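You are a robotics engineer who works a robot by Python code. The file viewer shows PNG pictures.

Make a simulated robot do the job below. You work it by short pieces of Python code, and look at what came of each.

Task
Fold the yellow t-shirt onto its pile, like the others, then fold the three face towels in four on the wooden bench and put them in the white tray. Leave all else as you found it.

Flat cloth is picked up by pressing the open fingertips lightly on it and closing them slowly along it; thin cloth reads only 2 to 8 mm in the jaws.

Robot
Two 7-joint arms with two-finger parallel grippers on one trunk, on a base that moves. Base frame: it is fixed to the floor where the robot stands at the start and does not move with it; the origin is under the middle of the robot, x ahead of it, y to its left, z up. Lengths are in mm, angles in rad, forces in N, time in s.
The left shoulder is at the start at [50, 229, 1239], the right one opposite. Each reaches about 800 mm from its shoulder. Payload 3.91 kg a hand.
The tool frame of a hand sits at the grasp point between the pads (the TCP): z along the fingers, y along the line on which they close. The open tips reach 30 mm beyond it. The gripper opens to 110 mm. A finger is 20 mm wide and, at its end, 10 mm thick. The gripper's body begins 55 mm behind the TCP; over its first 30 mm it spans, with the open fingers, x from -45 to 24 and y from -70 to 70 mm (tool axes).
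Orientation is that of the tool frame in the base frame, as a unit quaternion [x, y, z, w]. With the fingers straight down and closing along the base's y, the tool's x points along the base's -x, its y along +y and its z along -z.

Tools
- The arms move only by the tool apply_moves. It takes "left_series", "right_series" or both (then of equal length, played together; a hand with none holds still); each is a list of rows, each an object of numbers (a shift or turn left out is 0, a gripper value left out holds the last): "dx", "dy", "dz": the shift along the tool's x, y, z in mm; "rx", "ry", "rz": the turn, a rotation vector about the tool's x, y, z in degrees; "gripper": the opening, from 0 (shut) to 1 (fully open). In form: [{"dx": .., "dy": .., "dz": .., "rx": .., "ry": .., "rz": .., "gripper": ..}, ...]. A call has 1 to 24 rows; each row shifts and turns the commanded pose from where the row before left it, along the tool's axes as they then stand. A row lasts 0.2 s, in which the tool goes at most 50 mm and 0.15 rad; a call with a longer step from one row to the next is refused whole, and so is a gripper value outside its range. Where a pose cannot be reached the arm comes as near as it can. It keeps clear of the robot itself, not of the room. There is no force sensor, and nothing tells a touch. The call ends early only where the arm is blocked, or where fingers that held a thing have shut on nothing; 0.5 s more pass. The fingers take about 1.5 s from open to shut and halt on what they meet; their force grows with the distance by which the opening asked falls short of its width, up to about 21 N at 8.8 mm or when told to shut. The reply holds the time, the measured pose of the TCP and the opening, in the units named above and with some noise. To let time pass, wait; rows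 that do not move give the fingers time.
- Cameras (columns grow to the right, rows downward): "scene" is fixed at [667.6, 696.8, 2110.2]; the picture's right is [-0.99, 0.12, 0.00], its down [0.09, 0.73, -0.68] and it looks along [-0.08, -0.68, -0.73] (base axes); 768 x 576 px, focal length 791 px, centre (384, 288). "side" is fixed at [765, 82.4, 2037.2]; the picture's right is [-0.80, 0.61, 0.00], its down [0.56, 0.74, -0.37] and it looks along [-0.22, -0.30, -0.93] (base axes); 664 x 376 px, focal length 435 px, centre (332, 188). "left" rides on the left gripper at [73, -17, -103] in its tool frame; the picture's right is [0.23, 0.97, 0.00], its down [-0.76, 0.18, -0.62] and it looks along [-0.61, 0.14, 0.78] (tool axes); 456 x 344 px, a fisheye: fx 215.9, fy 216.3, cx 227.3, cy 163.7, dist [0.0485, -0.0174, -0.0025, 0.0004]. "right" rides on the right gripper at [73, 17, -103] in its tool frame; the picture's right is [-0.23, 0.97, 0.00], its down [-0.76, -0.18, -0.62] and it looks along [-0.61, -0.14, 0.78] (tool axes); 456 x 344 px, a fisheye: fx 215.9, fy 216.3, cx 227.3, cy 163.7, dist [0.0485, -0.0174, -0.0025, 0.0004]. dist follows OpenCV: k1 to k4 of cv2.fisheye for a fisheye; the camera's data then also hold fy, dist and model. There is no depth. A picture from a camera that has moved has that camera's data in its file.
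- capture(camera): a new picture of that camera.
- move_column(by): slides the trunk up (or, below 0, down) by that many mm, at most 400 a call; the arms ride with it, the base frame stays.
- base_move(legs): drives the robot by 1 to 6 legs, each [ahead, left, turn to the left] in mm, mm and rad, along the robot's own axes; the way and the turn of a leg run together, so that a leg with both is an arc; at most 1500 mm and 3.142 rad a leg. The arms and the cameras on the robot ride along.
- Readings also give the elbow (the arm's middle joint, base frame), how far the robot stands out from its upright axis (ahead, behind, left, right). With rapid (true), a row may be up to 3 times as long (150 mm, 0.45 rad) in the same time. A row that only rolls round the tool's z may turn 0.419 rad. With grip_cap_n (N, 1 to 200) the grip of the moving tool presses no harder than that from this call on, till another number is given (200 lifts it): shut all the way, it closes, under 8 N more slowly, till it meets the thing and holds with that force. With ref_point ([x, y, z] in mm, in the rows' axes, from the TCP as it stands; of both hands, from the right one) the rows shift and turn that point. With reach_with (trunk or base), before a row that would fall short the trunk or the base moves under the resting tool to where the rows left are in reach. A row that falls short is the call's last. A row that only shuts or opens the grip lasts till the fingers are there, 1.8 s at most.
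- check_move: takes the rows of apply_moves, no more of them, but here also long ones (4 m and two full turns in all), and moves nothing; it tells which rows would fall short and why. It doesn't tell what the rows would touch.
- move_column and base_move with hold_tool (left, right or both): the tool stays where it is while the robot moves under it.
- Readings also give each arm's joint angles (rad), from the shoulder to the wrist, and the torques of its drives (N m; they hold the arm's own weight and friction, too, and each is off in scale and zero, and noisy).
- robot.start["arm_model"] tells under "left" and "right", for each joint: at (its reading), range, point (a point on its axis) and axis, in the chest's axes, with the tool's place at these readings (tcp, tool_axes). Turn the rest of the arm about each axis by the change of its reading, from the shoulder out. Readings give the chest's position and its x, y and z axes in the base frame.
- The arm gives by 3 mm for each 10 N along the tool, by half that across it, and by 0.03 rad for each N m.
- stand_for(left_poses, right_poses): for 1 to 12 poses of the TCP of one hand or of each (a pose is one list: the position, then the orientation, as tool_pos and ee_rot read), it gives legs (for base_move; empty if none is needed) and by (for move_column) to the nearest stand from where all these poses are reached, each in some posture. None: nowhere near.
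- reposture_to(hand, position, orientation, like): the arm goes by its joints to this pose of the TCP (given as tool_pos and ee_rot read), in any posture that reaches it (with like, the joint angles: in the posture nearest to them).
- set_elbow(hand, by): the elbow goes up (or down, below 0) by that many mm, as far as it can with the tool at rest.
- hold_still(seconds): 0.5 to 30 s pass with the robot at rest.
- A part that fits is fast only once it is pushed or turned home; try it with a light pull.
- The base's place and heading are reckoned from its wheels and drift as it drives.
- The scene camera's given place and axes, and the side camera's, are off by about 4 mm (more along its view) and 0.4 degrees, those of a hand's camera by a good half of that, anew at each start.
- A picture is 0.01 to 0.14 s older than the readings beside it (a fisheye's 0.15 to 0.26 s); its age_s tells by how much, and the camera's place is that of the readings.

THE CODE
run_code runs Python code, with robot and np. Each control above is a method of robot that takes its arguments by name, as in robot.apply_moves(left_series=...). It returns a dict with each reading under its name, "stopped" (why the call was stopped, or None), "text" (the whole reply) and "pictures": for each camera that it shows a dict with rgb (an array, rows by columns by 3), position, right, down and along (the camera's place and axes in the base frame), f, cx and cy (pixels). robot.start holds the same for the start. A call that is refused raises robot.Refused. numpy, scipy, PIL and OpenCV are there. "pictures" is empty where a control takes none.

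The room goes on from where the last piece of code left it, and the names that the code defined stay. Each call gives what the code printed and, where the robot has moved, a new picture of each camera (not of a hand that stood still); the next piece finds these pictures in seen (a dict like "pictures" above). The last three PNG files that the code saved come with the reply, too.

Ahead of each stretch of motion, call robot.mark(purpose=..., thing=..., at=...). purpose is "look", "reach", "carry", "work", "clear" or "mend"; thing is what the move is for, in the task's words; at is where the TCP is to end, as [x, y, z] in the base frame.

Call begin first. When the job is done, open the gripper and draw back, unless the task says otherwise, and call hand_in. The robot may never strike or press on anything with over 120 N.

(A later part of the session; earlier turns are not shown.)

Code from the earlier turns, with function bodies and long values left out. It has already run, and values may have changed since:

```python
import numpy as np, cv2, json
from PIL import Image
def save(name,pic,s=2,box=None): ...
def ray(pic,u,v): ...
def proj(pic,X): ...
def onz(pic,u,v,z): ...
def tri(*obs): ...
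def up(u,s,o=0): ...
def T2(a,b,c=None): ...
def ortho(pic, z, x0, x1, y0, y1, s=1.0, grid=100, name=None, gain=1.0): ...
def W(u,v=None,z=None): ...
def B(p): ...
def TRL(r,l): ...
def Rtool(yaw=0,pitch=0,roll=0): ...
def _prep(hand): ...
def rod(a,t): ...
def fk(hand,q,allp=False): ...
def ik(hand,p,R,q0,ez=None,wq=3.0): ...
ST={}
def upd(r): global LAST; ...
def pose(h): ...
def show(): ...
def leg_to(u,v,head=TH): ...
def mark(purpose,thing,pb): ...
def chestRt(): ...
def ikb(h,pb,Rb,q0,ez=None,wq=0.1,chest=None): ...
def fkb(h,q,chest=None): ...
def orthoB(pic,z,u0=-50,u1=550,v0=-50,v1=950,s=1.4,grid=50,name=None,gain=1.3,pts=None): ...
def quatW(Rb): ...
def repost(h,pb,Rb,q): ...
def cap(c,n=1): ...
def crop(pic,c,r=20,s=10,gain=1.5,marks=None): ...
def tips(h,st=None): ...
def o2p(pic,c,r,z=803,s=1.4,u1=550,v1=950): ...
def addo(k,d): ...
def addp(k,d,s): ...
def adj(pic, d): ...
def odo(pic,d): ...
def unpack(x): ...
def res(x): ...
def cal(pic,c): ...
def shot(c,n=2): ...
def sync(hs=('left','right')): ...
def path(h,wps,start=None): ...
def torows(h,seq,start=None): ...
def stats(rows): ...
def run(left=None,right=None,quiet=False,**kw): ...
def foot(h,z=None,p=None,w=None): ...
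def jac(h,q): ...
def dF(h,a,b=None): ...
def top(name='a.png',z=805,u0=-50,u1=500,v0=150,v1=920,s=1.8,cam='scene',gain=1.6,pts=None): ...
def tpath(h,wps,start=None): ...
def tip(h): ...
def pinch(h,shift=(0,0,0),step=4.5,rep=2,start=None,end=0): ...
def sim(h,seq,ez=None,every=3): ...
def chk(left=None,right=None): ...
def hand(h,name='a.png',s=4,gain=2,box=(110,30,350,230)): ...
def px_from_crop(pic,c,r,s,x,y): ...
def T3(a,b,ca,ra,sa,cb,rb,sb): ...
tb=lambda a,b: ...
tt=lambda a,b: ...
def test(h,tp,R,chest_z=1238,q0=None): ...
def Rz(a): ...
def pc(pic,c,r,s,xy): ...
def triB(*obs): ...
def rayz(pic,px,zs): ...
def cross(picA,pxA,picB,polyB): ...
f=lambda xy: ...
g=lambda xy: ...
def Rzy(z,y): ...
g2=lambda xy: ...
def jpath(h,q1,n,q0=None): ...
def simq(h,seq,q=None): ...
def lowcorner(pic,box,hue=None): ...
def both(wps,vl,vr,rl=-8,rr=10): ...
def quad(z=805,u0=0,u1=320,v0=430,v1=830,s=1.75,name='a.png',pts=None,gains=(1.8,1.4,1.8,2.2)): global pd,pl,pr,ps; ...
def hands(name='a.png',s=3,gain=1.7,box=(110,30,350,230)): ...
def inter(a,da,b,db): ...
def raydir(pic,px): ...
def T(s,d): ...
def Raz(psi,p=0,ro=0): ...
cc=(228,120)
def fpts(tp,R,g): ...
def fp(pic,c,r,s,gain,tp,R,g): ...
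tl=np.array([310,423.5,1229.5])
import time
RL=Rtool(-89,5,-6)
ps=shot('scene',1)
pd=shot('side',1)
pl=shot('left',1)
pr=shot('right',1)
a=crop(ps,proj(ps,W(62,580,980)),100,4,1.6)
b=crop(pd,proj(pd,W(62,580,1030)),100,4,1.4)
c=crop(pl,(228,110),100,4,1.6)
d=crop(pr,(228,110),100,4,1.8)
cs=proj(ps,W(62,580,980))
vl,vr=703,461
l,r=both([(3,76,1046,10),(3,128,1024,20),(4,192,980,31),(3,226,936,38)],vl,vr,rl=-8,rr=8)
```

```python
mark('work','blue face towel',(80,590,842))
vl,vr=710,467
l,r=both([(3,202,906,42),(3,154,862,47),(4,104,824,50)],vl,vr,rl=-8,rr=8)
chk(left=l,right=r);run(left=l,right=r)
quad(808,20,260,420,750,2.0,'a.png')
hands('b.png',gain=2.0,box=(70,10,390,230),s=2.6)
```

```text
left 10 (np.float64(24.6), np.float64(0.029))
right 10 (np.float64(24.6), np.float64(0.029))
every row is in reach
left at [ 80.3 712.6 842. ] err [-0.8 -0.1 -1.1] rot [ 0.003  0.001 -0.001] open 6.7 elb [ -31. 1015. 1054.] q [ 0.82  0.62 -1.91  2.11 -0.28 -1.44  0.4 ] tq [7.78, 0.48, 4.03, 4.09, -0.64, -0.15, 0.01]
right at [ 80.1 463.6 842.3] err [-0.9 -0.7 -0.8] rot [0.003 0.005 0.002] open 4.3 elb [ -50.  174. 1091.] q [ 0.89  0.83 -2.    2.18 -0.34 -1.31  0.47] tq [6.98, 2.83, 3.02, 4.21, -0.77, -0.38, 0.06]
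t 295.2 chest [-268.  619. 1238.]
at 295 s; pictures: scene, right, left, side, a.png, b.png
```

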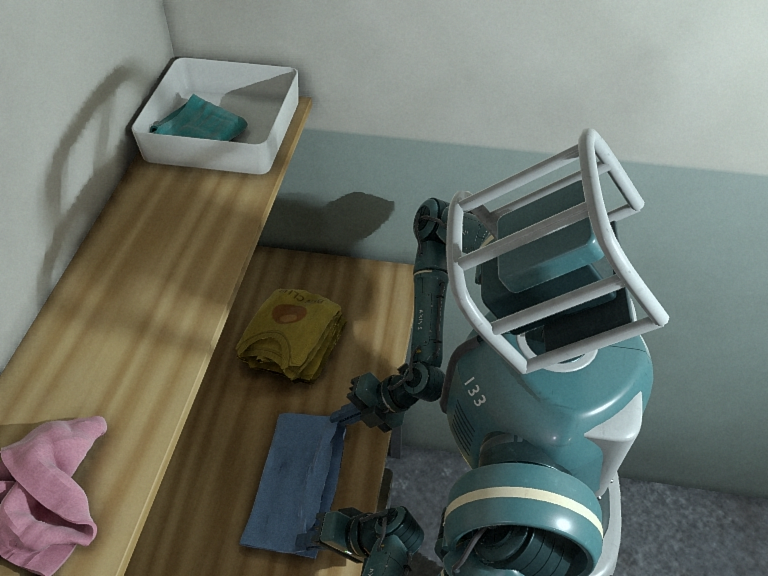

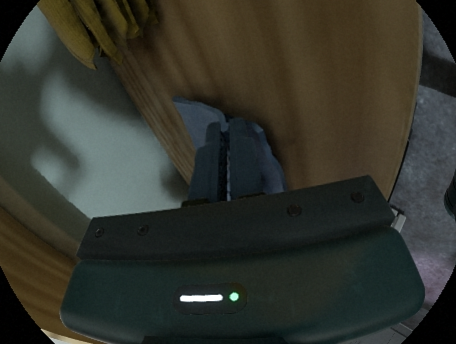

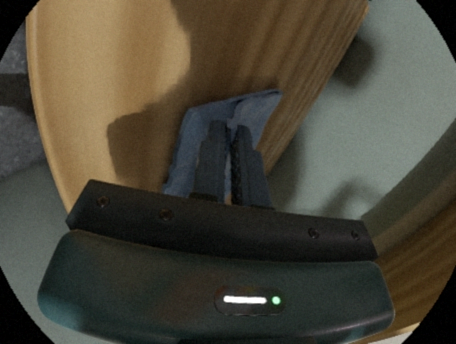

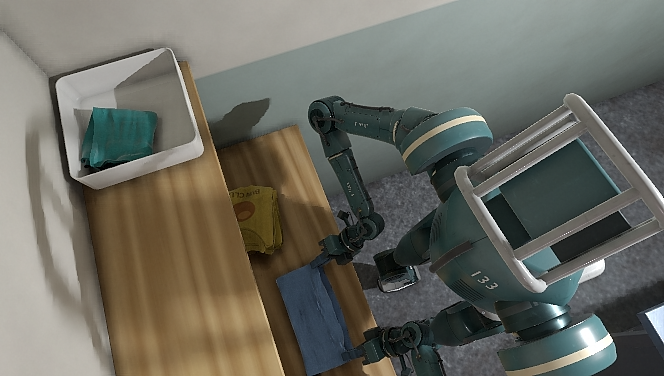

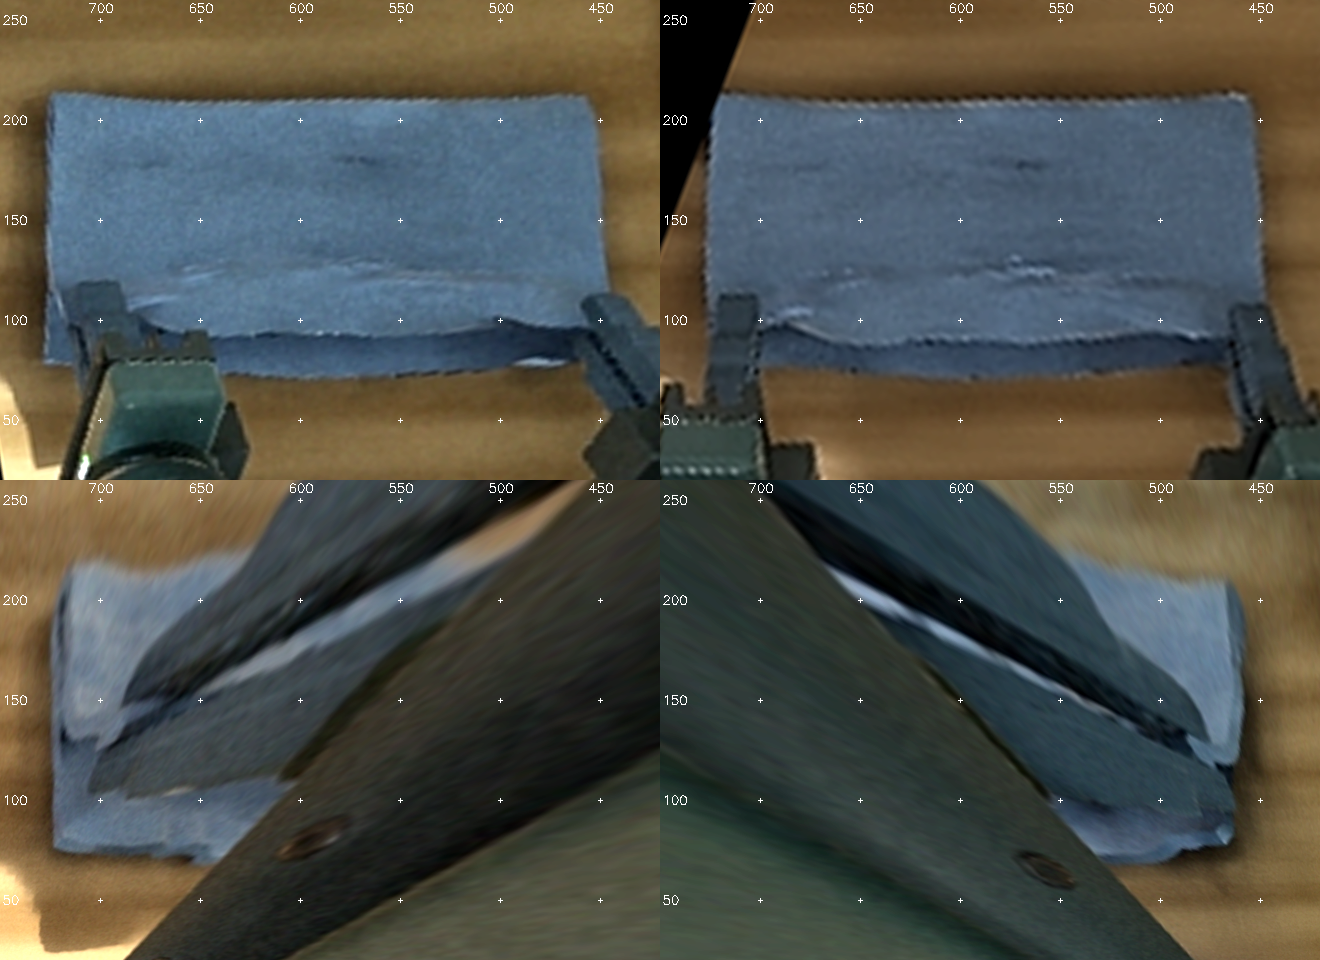

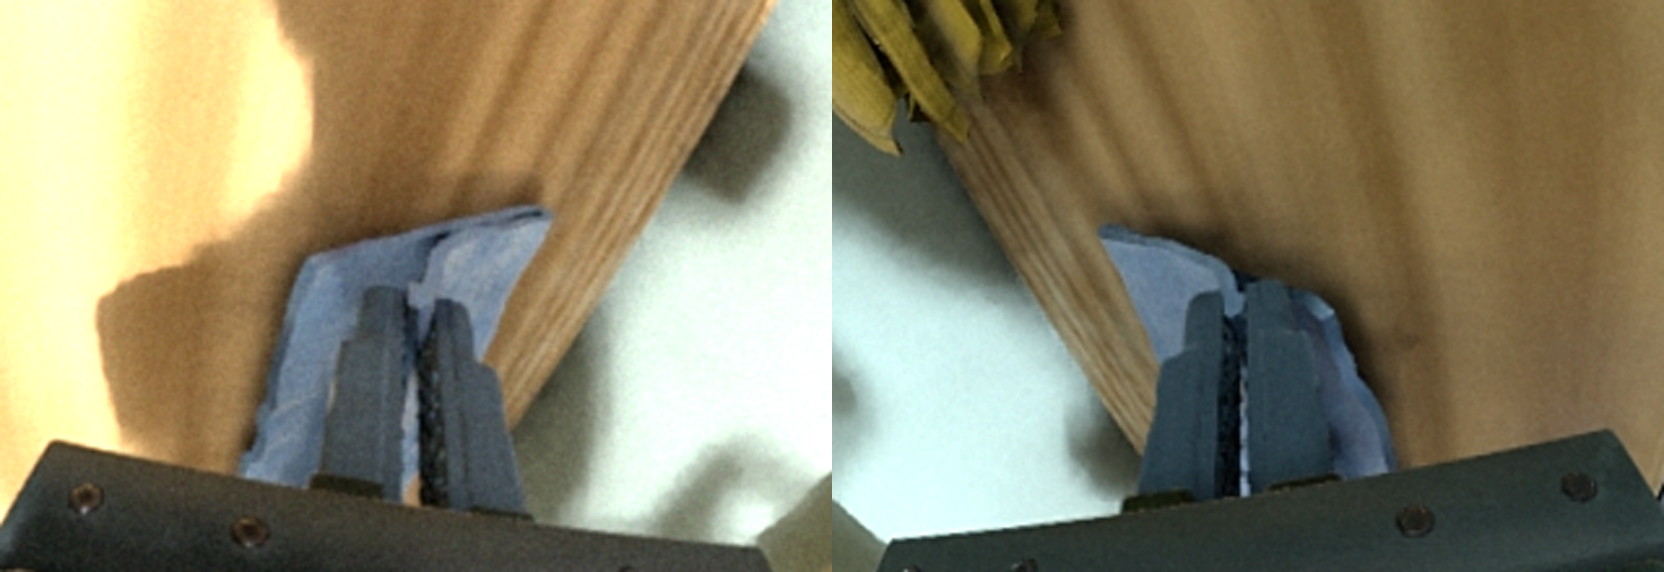

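```python
l,r=both([(1,98,822,50)],vl,vr,rl=-8,rr=8)
l+=tpath('left',[(3,(97,vl,828),None,24),(3,(66,vl,836),None,26),(3,(50,vl-25,885),Rtool(-75,38,-8),30)],start=l[-1])
r+=tpath('right',[(3,(97,vr,828),None,24),(3,(66,vr,836),None,26),(3,(50,vr-25,885),Rtool(105,38,8),30)],start=r[-1])
chk(left=l,right=r);run(left=l,right=r)
quad(808,20,260,420,750,2.0,'a.png')
```

```text
left 10 (np.float64(26.1), np.float64(0.112))
right 10 (np.float64(26.4), np.float64(0.112))
every row is in reach
left at [ 31.4 689.  907.8] err [-0.1  0.7 -0.6] rot [-0.004 -0.    -0.003] open 29.5 elb [ -30. 1006. 1047.] q [ 0.79  0.6  -1.72  2.38  0.02 -1.66  0.48] tq [6.82, 0.26, 3.51, 4.19, -0.7, 0.07, 0.02]
right at [ 32.5 438.6 907.1] err [ 1.  -0.1 -1.3] rot [0.001 0.007 0.004] open 28.8 elb [ -66.  132. 1153.] q [ 1.11  1.04 -2.08  2.51 -0.02 -1.31  0.08] tq [5.77, 2.19, 2.71, 4.03, -0.63, -0.15, 0.09]
t 298.1 chest [-268.  619. 1238.]
at 298 s; pictures: scene, right, left, side, a.png
```

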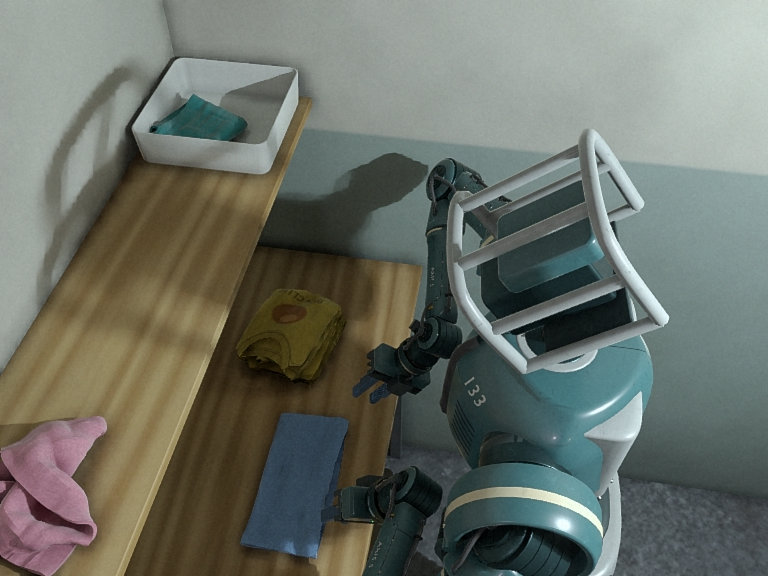

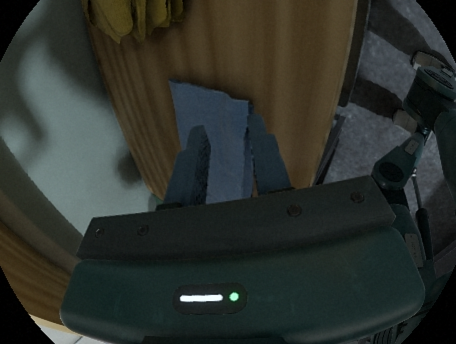

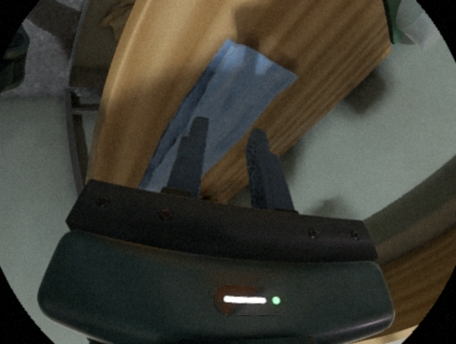

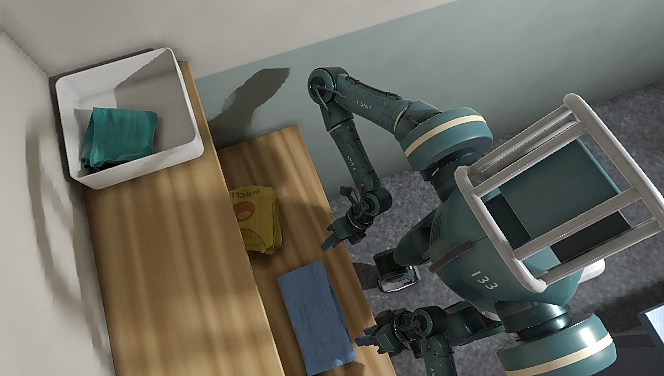

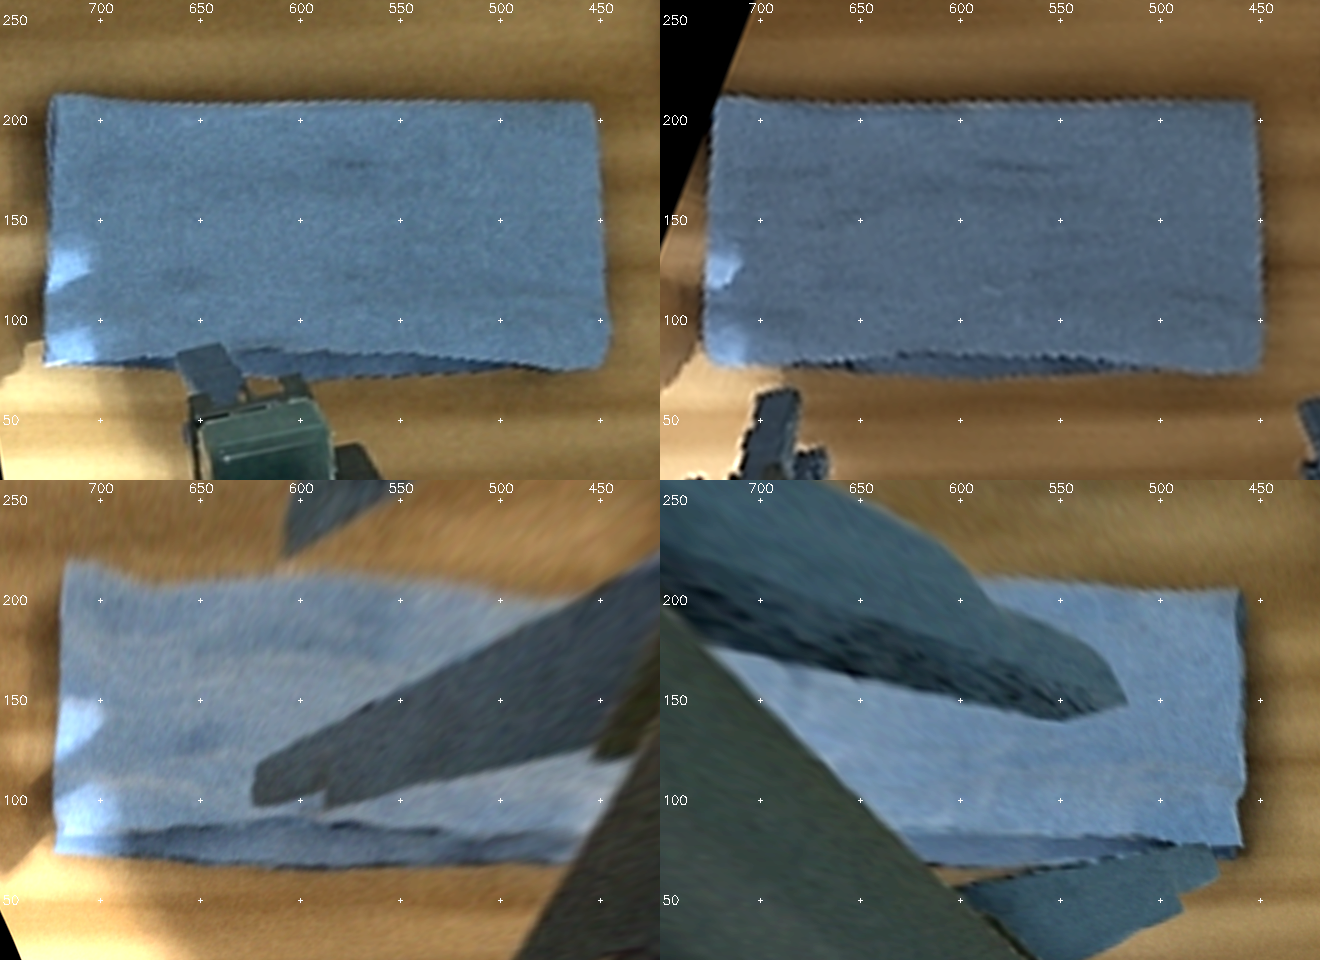

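```python
RL=Rtool(0,8,7)
mark('reach','blue face towel',(138,463,833))
l=tpath('left',[(6,(95,580,890),Rtool(-38,22,0),34),(6,(141,466,838),RL,36)])
r=tpath('right',[(7,(72,305,925),Rtool(145,22,8),44)])
chk(left=l,right=r);_=sim('left',l,every=4);_=sim('right',r,every=4)
run(left=l,right=r)
pl=shot('left',3);pd=shot('side',3);ps=shot('scene',3)
tl=np.array([142,466,803.])
Image.fromarray(np.hstack([orthoB(p,807,60,230,420,540,4.5,gain=g,pts=fpts(tl,RL,36)) for p,g in((pl,2.2),(pd,1.6),(ps,2.0))])).save('a.png')
```

```text
left 12 (np.float64(25.4), np.float64(0.114))
right 7 (np.float64(21.4), np.float64(0.107))
right hand would fall short: row 1, 2, 3 (row 1: joint 4 at its end (1 is at the shoulder); short by 22.0 mm and 0.105 rad; another posture of the arm reaches the last pose; with reach_with the robot looks for a place from which the rows are in reach)
Traceback (most recent call last):
  File "code138", line 5, in <module>
    chk(left=l,right=r);_=sim('left',l,every=4);_=sim('right',r,every=4)
    ~~~^^^^^^^^^^^^^^^^
  File "code37", line 10, in chk
    if not t.startswith('every row'): raise RuntimeError('not in reach')
                                      ^^^^^^^^^^^^^^^^^^^^^^^^^^^^^^^^^^
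RuntimeError: not in reach
at 298 s; pictures: scene, side
```

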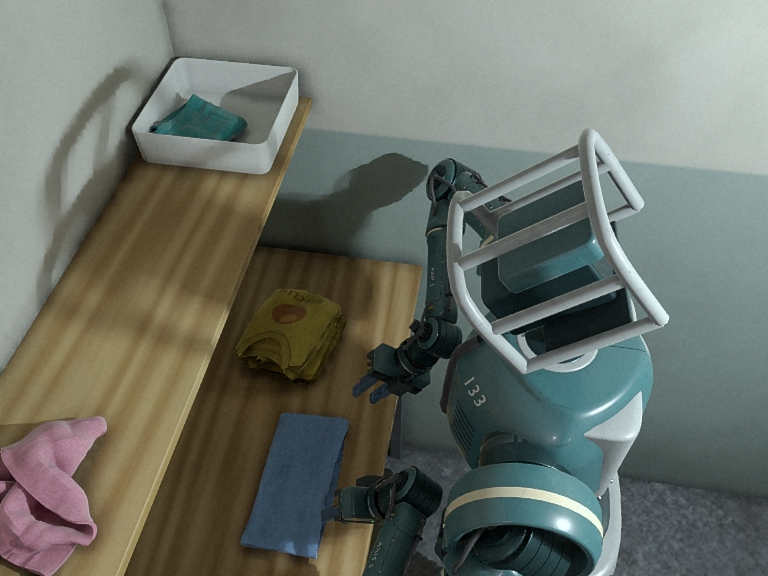

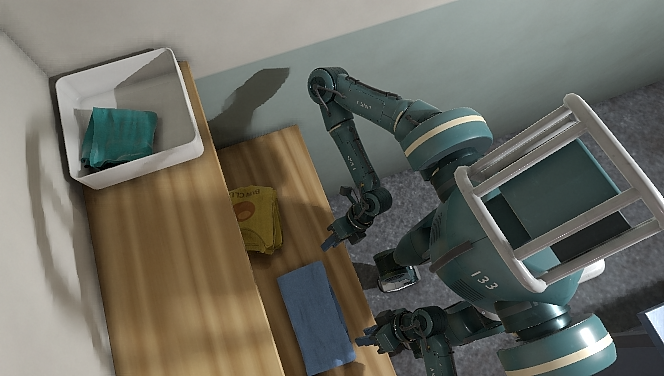

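```python
r=tpath('right',[(3,(80,400,890),Rtool(118,22,8),36),(5,(100,315,905),Rtool(150,8,4),44)])
chk(left=l,right=r);_=sim('left',l,every=4);_=sim('right',r,every=2)
```

```text
left 12 (np.float64(25.4), np.float64(0.114))
right 8 (np.float64(19.9), np.float64(0.126))
every row is in reach
left 3 [ 0.74  0.27 -1.43  2.1   0.3  -1.84  0.66] 0.0 elb [ -11.  913. 1015.] wr [ -23.  620. 1084.]
left 7 [ 0.72 -0.05 -1.25  1.68  0.37 -1.9   0.88] 0.0 elb [ -10.  815. 1009.] wr [  43.  530. 1091.]
left 11 [ 0.82 -0.38 -1.22  0.99  0.47 -1.7   1.18] 0.0 elb [  -8.  716. 1051.] wr [ 110.  440. 1054.]
right 1 [ 1.34  1.16 -2.07  2.45  0.41 -1.06 -0.3 ] 0.0 elb [ -83.  114. 1197.] wr [ -29.  386. 1081.]
right 3 [ 1.51  1.23 -2.1   2.35  0.79 -0.96 -0.77] 0.0 elb [ -97.  105. 1220.] wr [  14.  356. 1098.]
right 5 [ 1.61  1.27 -2.11  2.25  1.07 -0.97 -1.26] 0.0 elb [-110.   99. 1231.] wr [  45.  327. 1111.]
right 7 [ 1.68  1.31 -2.12  2.16  1.26 -1.05 -1.68] 0.0 elb [-119.   96. 1238.] wr [  69.  300. 1122.]
at 298 s; pictures: scene, side
```

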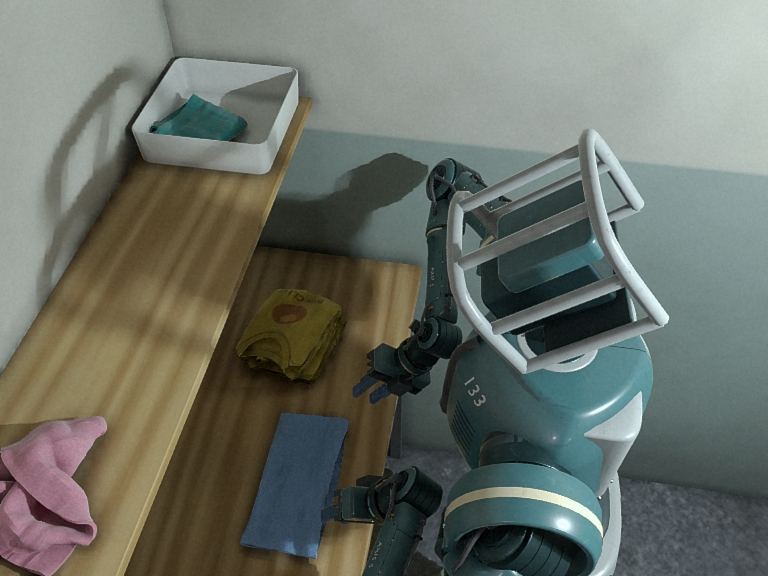

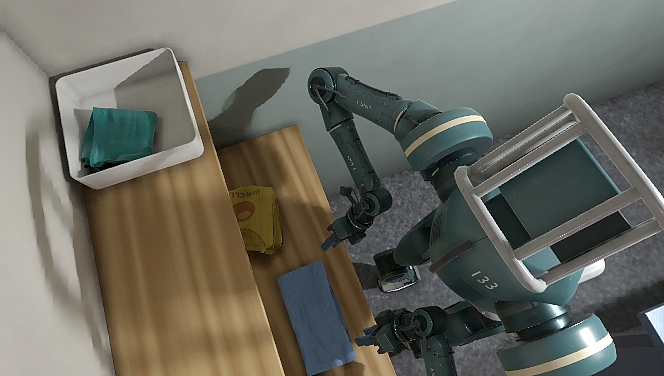

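```python
RL=Rtool(0,14,6)
l=tpath('left',[(6,(95,580,890),Rtool(-38,24,0),34),(6,(139,466,838),RL,36)])
r=tpath('right',[(3,(80,395,890),Rtool(115,22,8),36),(5,(100,305,905),Rtool(135,8,2),44)])
chk(left=l,right=r)
run(left=l,right=r)
pl=shot('left',3);pd=shot('side',3);ps=shot('scene',3)
tl=np.array([143,466,803.])
Image.fromarray(np.hstack([orthoB(p,807,60,230,420,540,4.5,gain=g,pts=fpts(tl,RL,36)) for p,g in((pl,2.2),(pd,1.6),(ps,2.0))])).save('a.png')
```

```text
left 12 (np.float64(25.1), np.float64(0.11))
right 8 (np.float64(21.2), np.float64(0.11))
every row is in reach
left at [131.  463.6 866.4] err [-0.7  0.6 -0.5] rot [ 0.002  0.006 -0.001] open 35.5 elb [  22.  737. 1077.] q [ 0.98 -0.3  -1.52  1.1   0.71 -1.58  1.4 ] tq [10.41, -5.5, 4.65, 3.56, -0.3, 0.04, -0.01]
right at [ 95.9 303.9 934.1] err [ 0.  -0.1 -0.6] rot [0.003 0.01  0.002] open 43.7 elb [-120.   96. 1239.] q [ 1.68  1.31 -2.13  2.15  1.25 -1.08 -1.44] tq [7.26, -0.88, 4.55, 1.13, 0.01, 0.13, 0.0]
t 301.5 chest [-268.  620. 1239.]
at 301 s; pictures: scene, right, left, side, a.png
```

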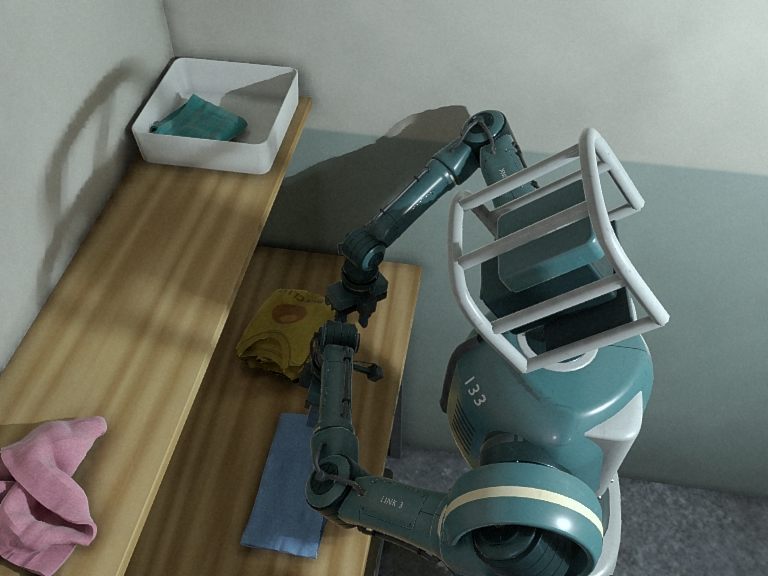

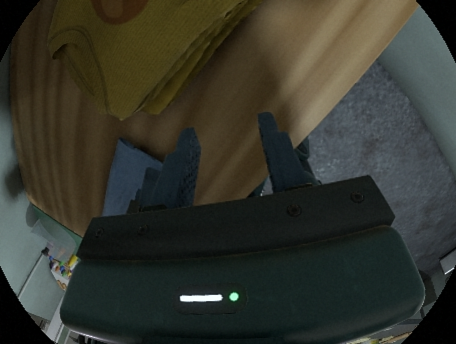

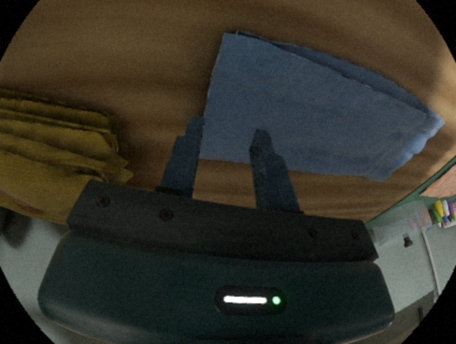

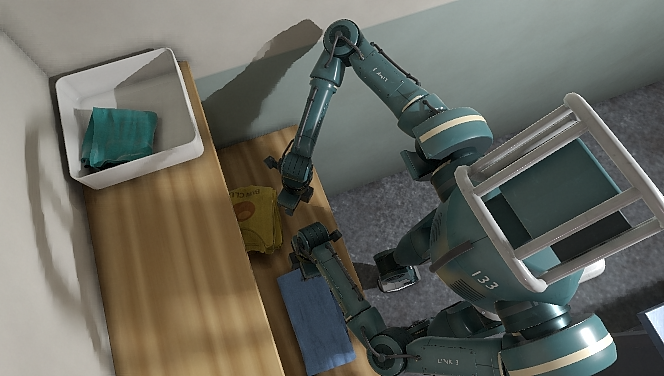

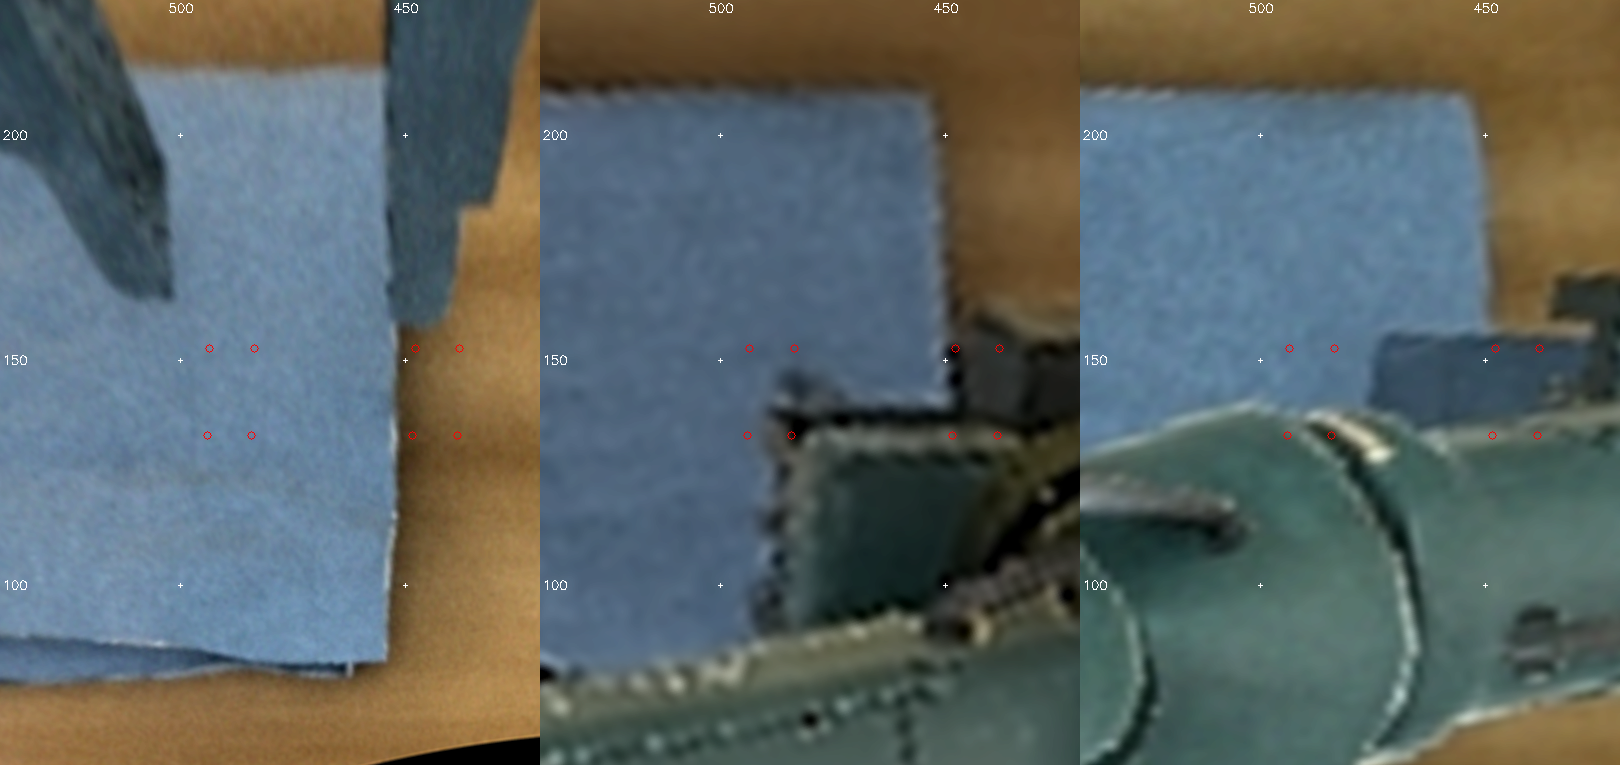

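```python
A0=dict(ST)
l=tpath('left',[(2,(145,467,812),RL,38),(2,(145,467,801),RL,38)])
chk(left=l);run(left=l);print(dF('left',A0))
pl=shot('left',3);Image.fromarray(crop(pl,cc,80,5,2.4)).save('a.png')
```

```text
left 4 (np.float64(15.8), np.float64(0.0))
every row is in reach
left at [137.3 464.  834.1] err [-0.5  0.   4.2] rot [ 0.001  0.    -0.002] open 37.0 elb [  13.  730. 1068.] q [ 0.93 -0.33 -1.54  0.99  0.67 -1.49  1.37] tq [6.78, -4.68, 2.75, 2.19, 0.39, 0.8, 0.03]
t 302.9 chest [-269.  620. 1239.]
[-0.7  3.6 11.5]
at 303 s; pictures: scene, left, side, a.png
```

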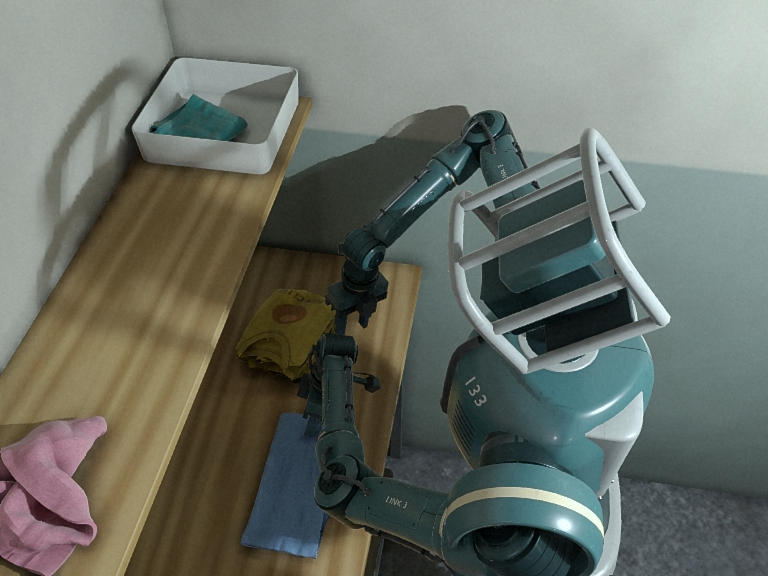

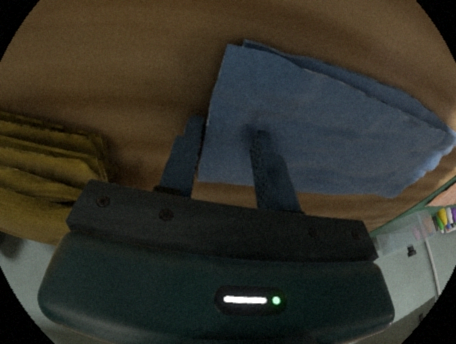

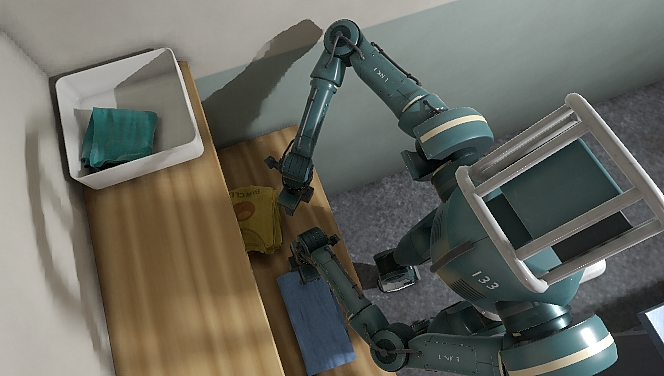

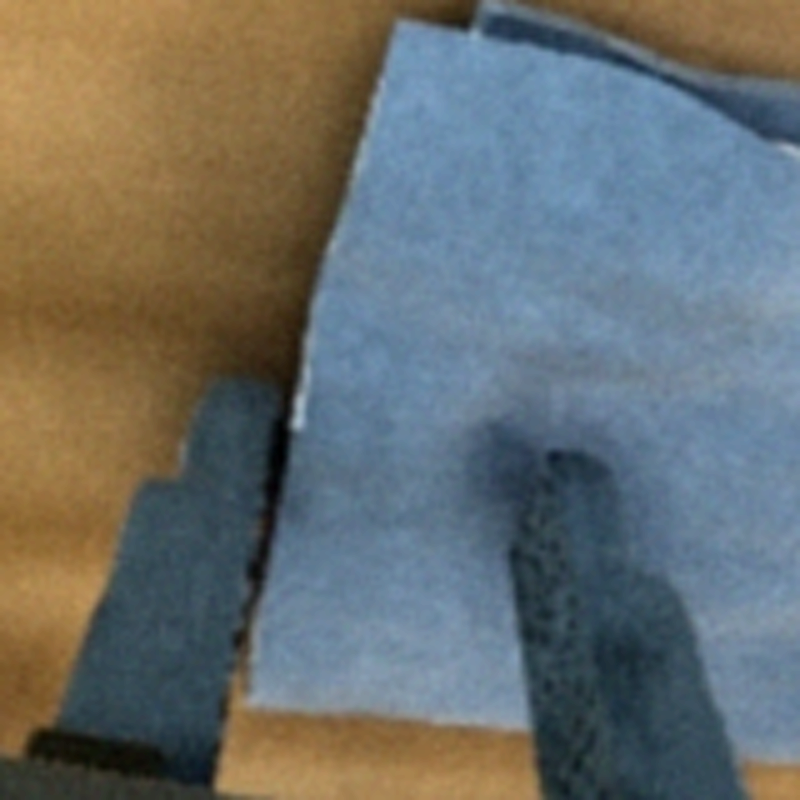

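```python
l=pinch('left',(0,9,0.5),step=6.3,rep=2)
ok=run(left=l)
pl=shot('left',3);Image.fromarray(crop(pl,cc,80,5,2.4)).save('a.png')
if ok and ST['left_opening']>3:
    mark('work','blue face towel',(140,720,840))
    l=tpath('left',[(4,(145,497,872),Rtool(0,13,-6),0)]);run(left=l)
    pl=shot('left',3);pr=shot('right',3);ps=shot('scene',3)
    Image.fromarray(np.hstack([crop(pl,cc,100,4,2.4),crop(pr,(170,170),100,4,2.4),crop(ps,proj(ps,W(145,520,840)),50,8,2)])).save('b.png')
```

```text
STOPPED: stopped in row 8 (left hand): the held thing left the tool; the commanded pose is now the measured one 
 time_s: 306.0
left_tool_pos: [691.9, -146.5, 836.4]
left_ee_rot: [0.153, 0.979, 0.036, 0.131]
left_opening: 13.2
left_joint angles: [0.932, -0.311, -1.541, 1.026, 0.665, -1.51, 1.374]
left_joint torques: [9.47, -5.19, 3.67, 3.14, -0.1, 0.2, 0.08]
left_elbow: [651.1, 144.1, 1067.1]
right_tool_pos: [604.5, -291.7, 934.3]
right_ee_rot: [0.856, -0.513, 0.058, -0.034]
right_opening: 43.7
right_joint angles: [1.686, 1.307, -2.126, 2.152, 1.255, -1.075, -1.436]
right_joint torques: [7.89, -0.12, 4.62, 1.37, 0.02, 0.06, 0.02]
right_elbow: [338.0, -428.9, 1238.9]
left joints allow a turn about the tool's z of: [4.538, -1.571]
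trunk travel left (down, up): [-459.0, 44.0]
robot x, y, heading: [347.4, 114.1, -0.291]
stands out: [440.0, 300.0, 300.0, 590.0]
chest position: [347.5, 115.4, 1238.3]
chest axes: [[0.9577, -0.2877, 0.0003], [0.2877, 0.9577, -0.0001], [-0.0002, 0.0002, 1.0]]
stopped in row 8 (left hand): the held thing left the tool; the commanded pose is now the measured one
at 306 s; pictures: scene, left, side, a.png
```

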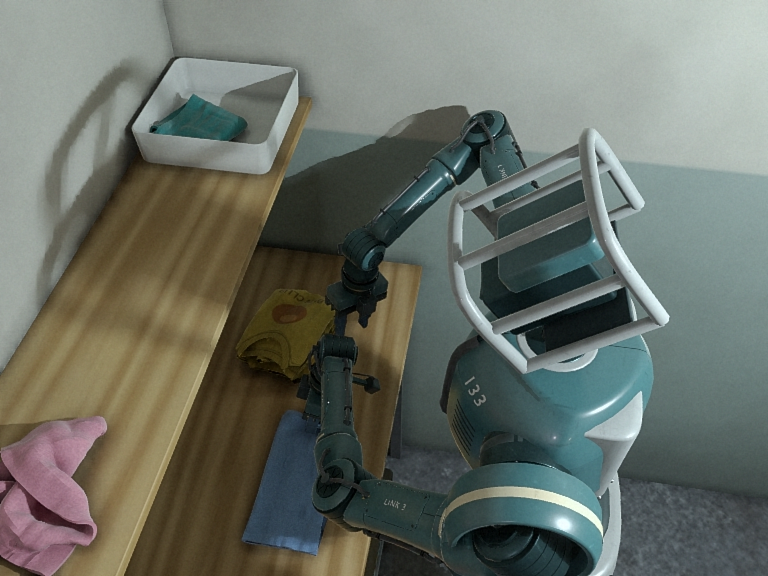

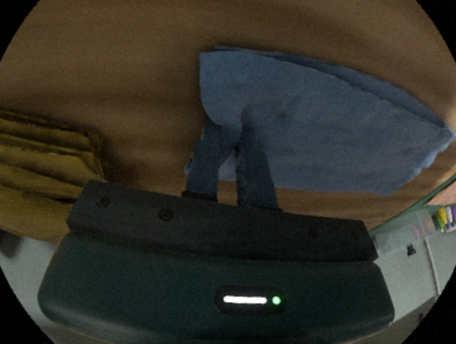

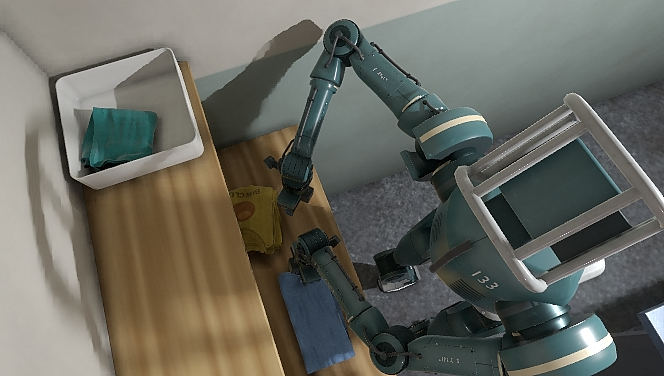

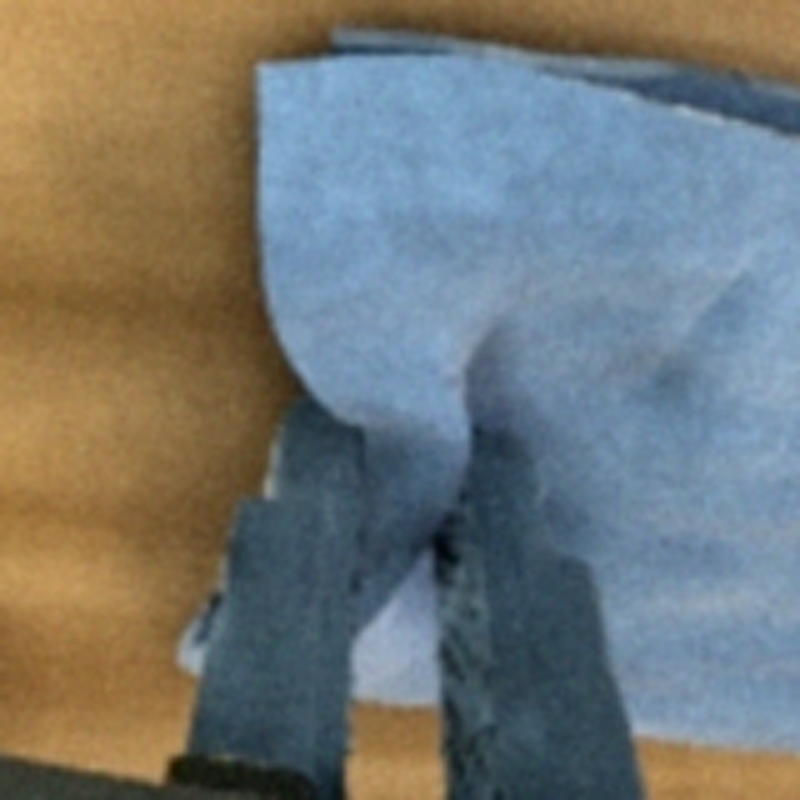

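```python
l=tpath('left',[(1,(145,473,802),RL,13),(2,(145,474,802),RL,0),(2,None,None,0)])
ok=run(left=l)
if ok and ST['left_opening']>3:
    mark('work','blue face towel',(140,720,840))
    l=tpath('left',[(4,(145,497,872),Rtool(0,13,-6),0)]);run(left=l)
    pl=shot('left',3);pr=shot('right',3);ps=shot('scene',3)
    Image.fromarray(np.hstack([crop(pl,cc,100,4,2.4),crop(pr,(170,170),100,4,2.4),crop(ps,proj(ps,W(145,520,840)),50,8,2)])).save('b.png')
```

```text
left at [137.5 470.  835.4] err [-0.2 -0.9  4.5] rot [-0.    -0.004 -0.004] open 8.4 elb [  15.  738. 1065.] q [ 0.93 -0.3  -1.54  1.03  0.66 -1.5   1.37] tq [6.08, -3.67, 2.01, 1.58, 0.52, 0.61, 0.09]
t 307.7 chest [-269.  620. 1239.]
left at [139.2 501.  899.8] err [ 1.   1.  -1.3] rot [-0.005  0.004  0.004] open 5.0 elb [  37.  816. 1064.] q [ 0.96 -0.04 -1.4   1.47  0.74 -1.53  1.43] tq [11.77, -5.0, 5.0, 3.35, -0.24, 0.15, 0.11]
t 309.0 chest [-268.  619. 1239.]
at 309 s; pictures: scene, left, side
```

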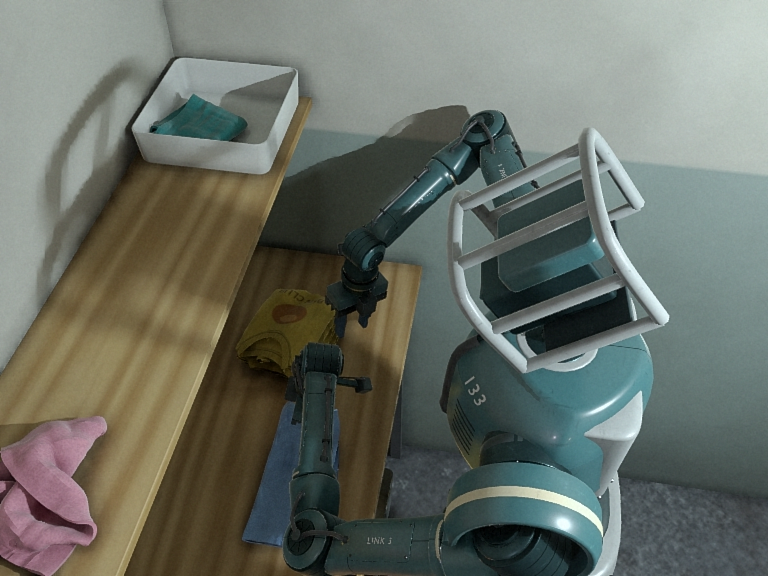

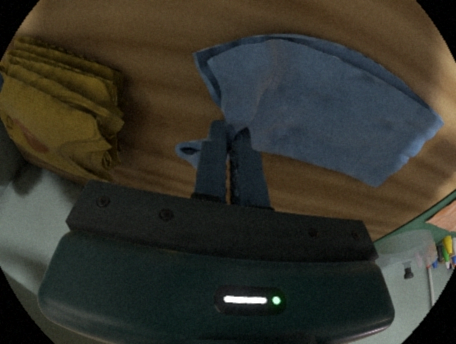

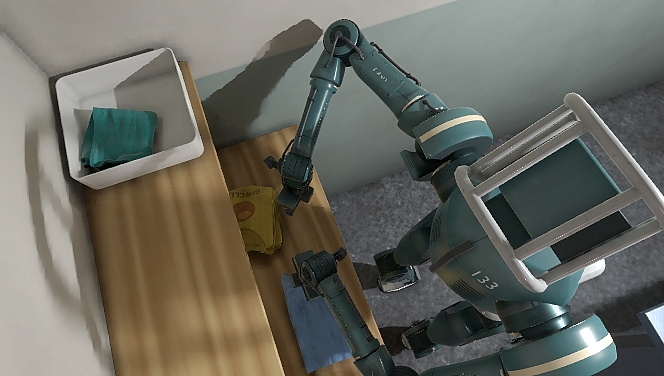

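```python
pl=shot('left',3);pr=shot('right',3);ps=shot('scene',3);pd=shot('side',3)
Image.fromarray(np.vstack([np.hstack([crop(pl,(235,110),80,5,2.4),crop(pr,(150,170),80,5,2.6)]),np.hstack([crop(ps,proj(ps,W(145,500,840)),50,8,2),crop(pd,proj(pd,W(145,500,840)),50,8,1.8)])])).save('b.png')
```

```text
at 309 s; pictures: b.png
```

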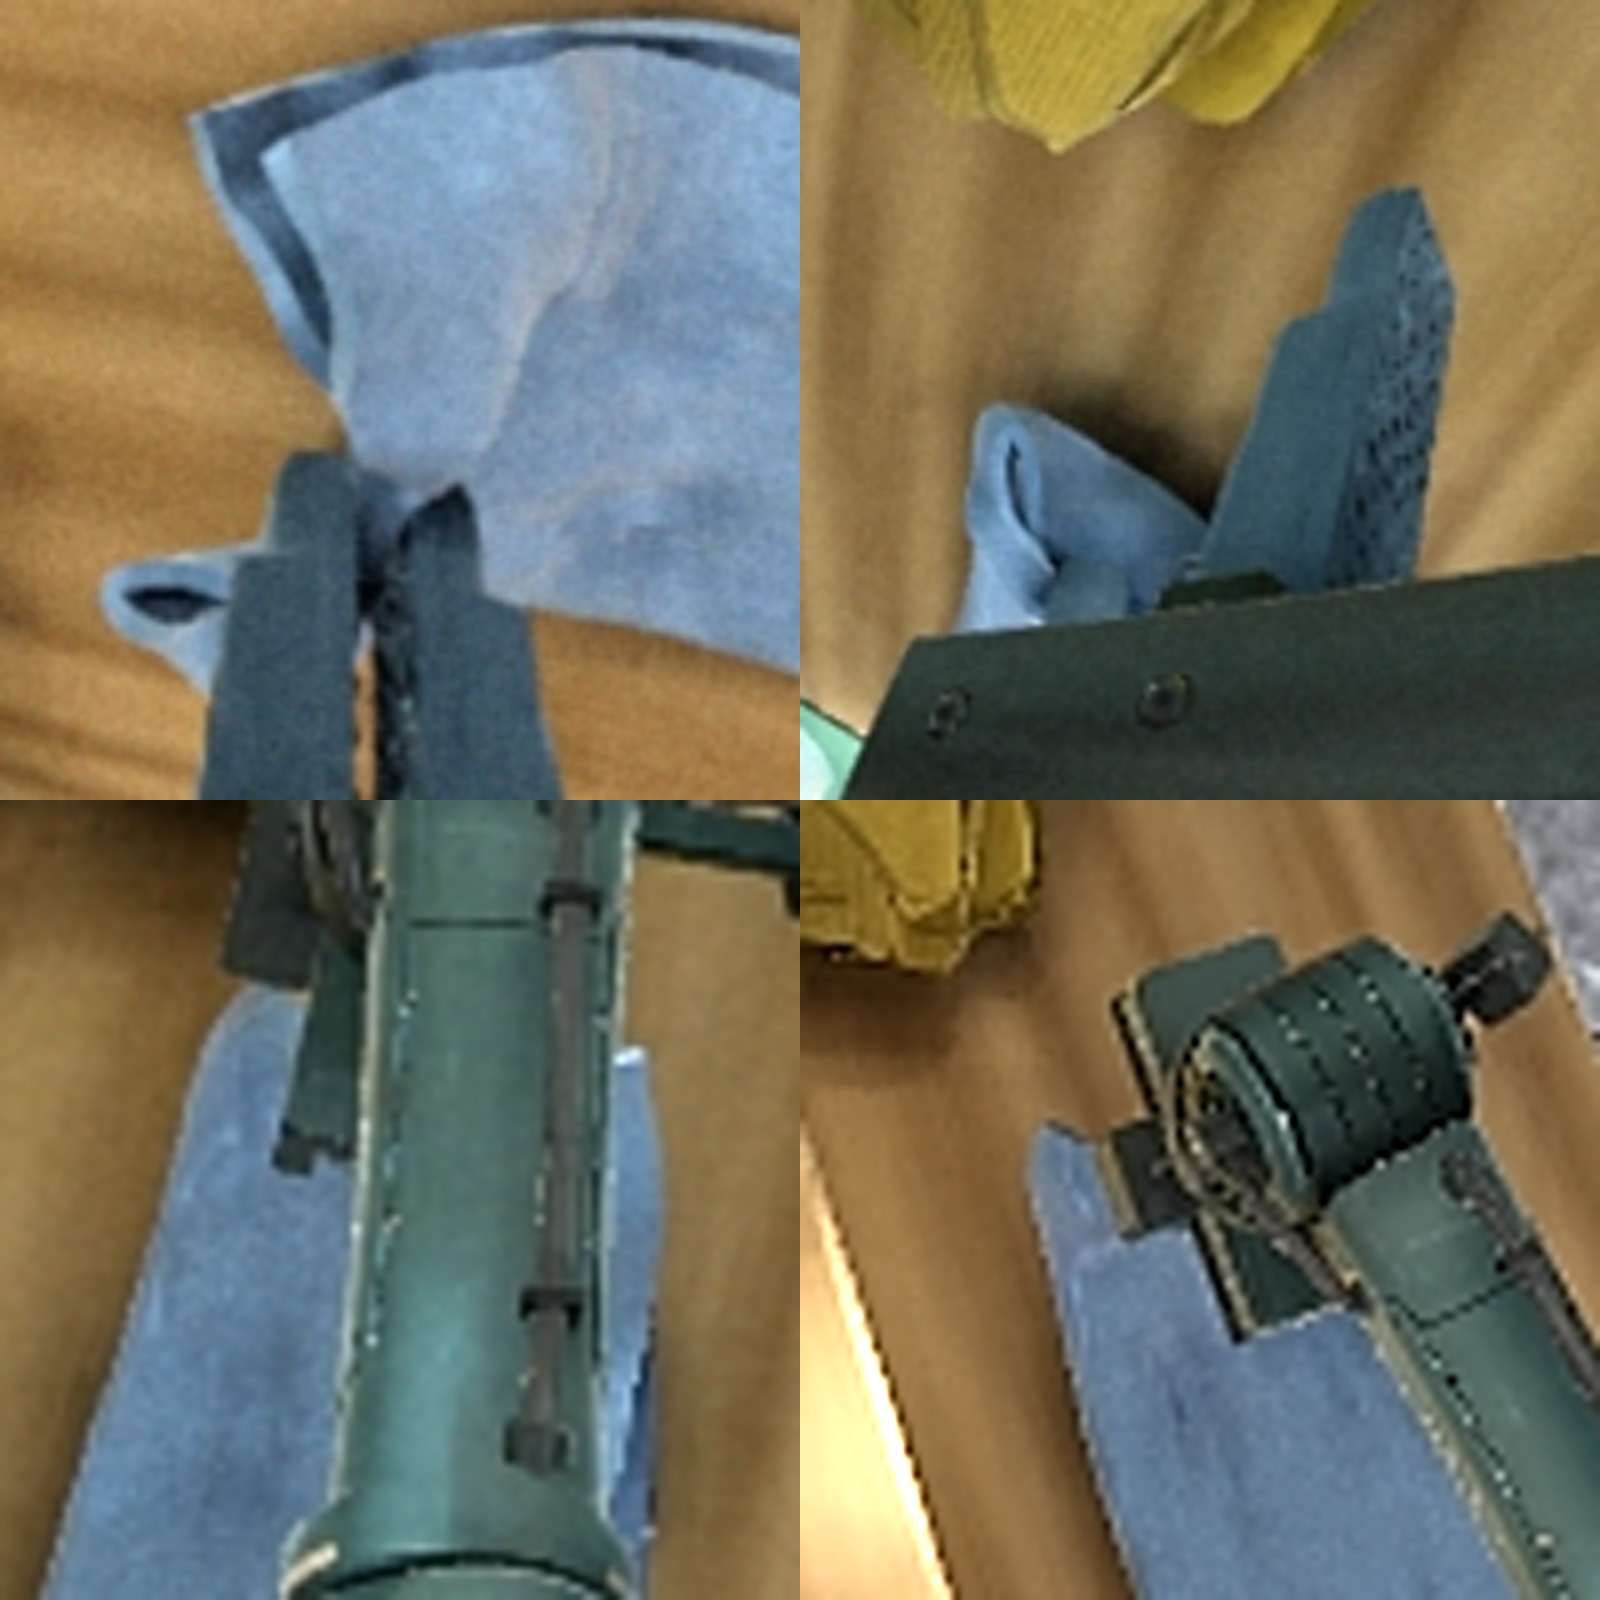

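```python
l=tpath('left',[(3,(145,548,903),Rtool(0,11,-22),0),(3,(145,612,903),Rtool(0,9,-40),0)]);chk(left=l);run(left=l)
def four(c,name='b.png'):
    global pl,pr,ps,pd
    pl=shot('left',3);pr=shot('right',3);ps=shot('scene',3);pd=shot('side',3)
    Image.fromarray(np.vstack([np.hstack([crop(pl,(235,115),100,4,2.2),crop(pr,proj(pr,W(c)),80,5,2.4)]),np.hstack([crop(ps,proj(ps,W(c)),80,5,2),crop(pd,proj(pd,W(c)),67,6,1.8)[:800,:800]])])).save(name)
four((145,600,840))
```

```text
left 6 (np.float64(25.4), np.float64(0.105))
every row is in reach
left at [141.  631.6 924. ] err [ 0.7  0.6 -1.7] rot [-0.009 -0.001  0.002] open 5.0 elb [ -40. 1011. 1043.] q [ 0.7   0.61 -1.1   1.92  1.08 -1.    1.11] tq [9.79, 0.98, 5.72, 3.83, 0.31, 0.81, 0.03]
t 310.8 chest [-268.  619. 1239.]
at 311 s; pictures: scene, left, side, b.png
```

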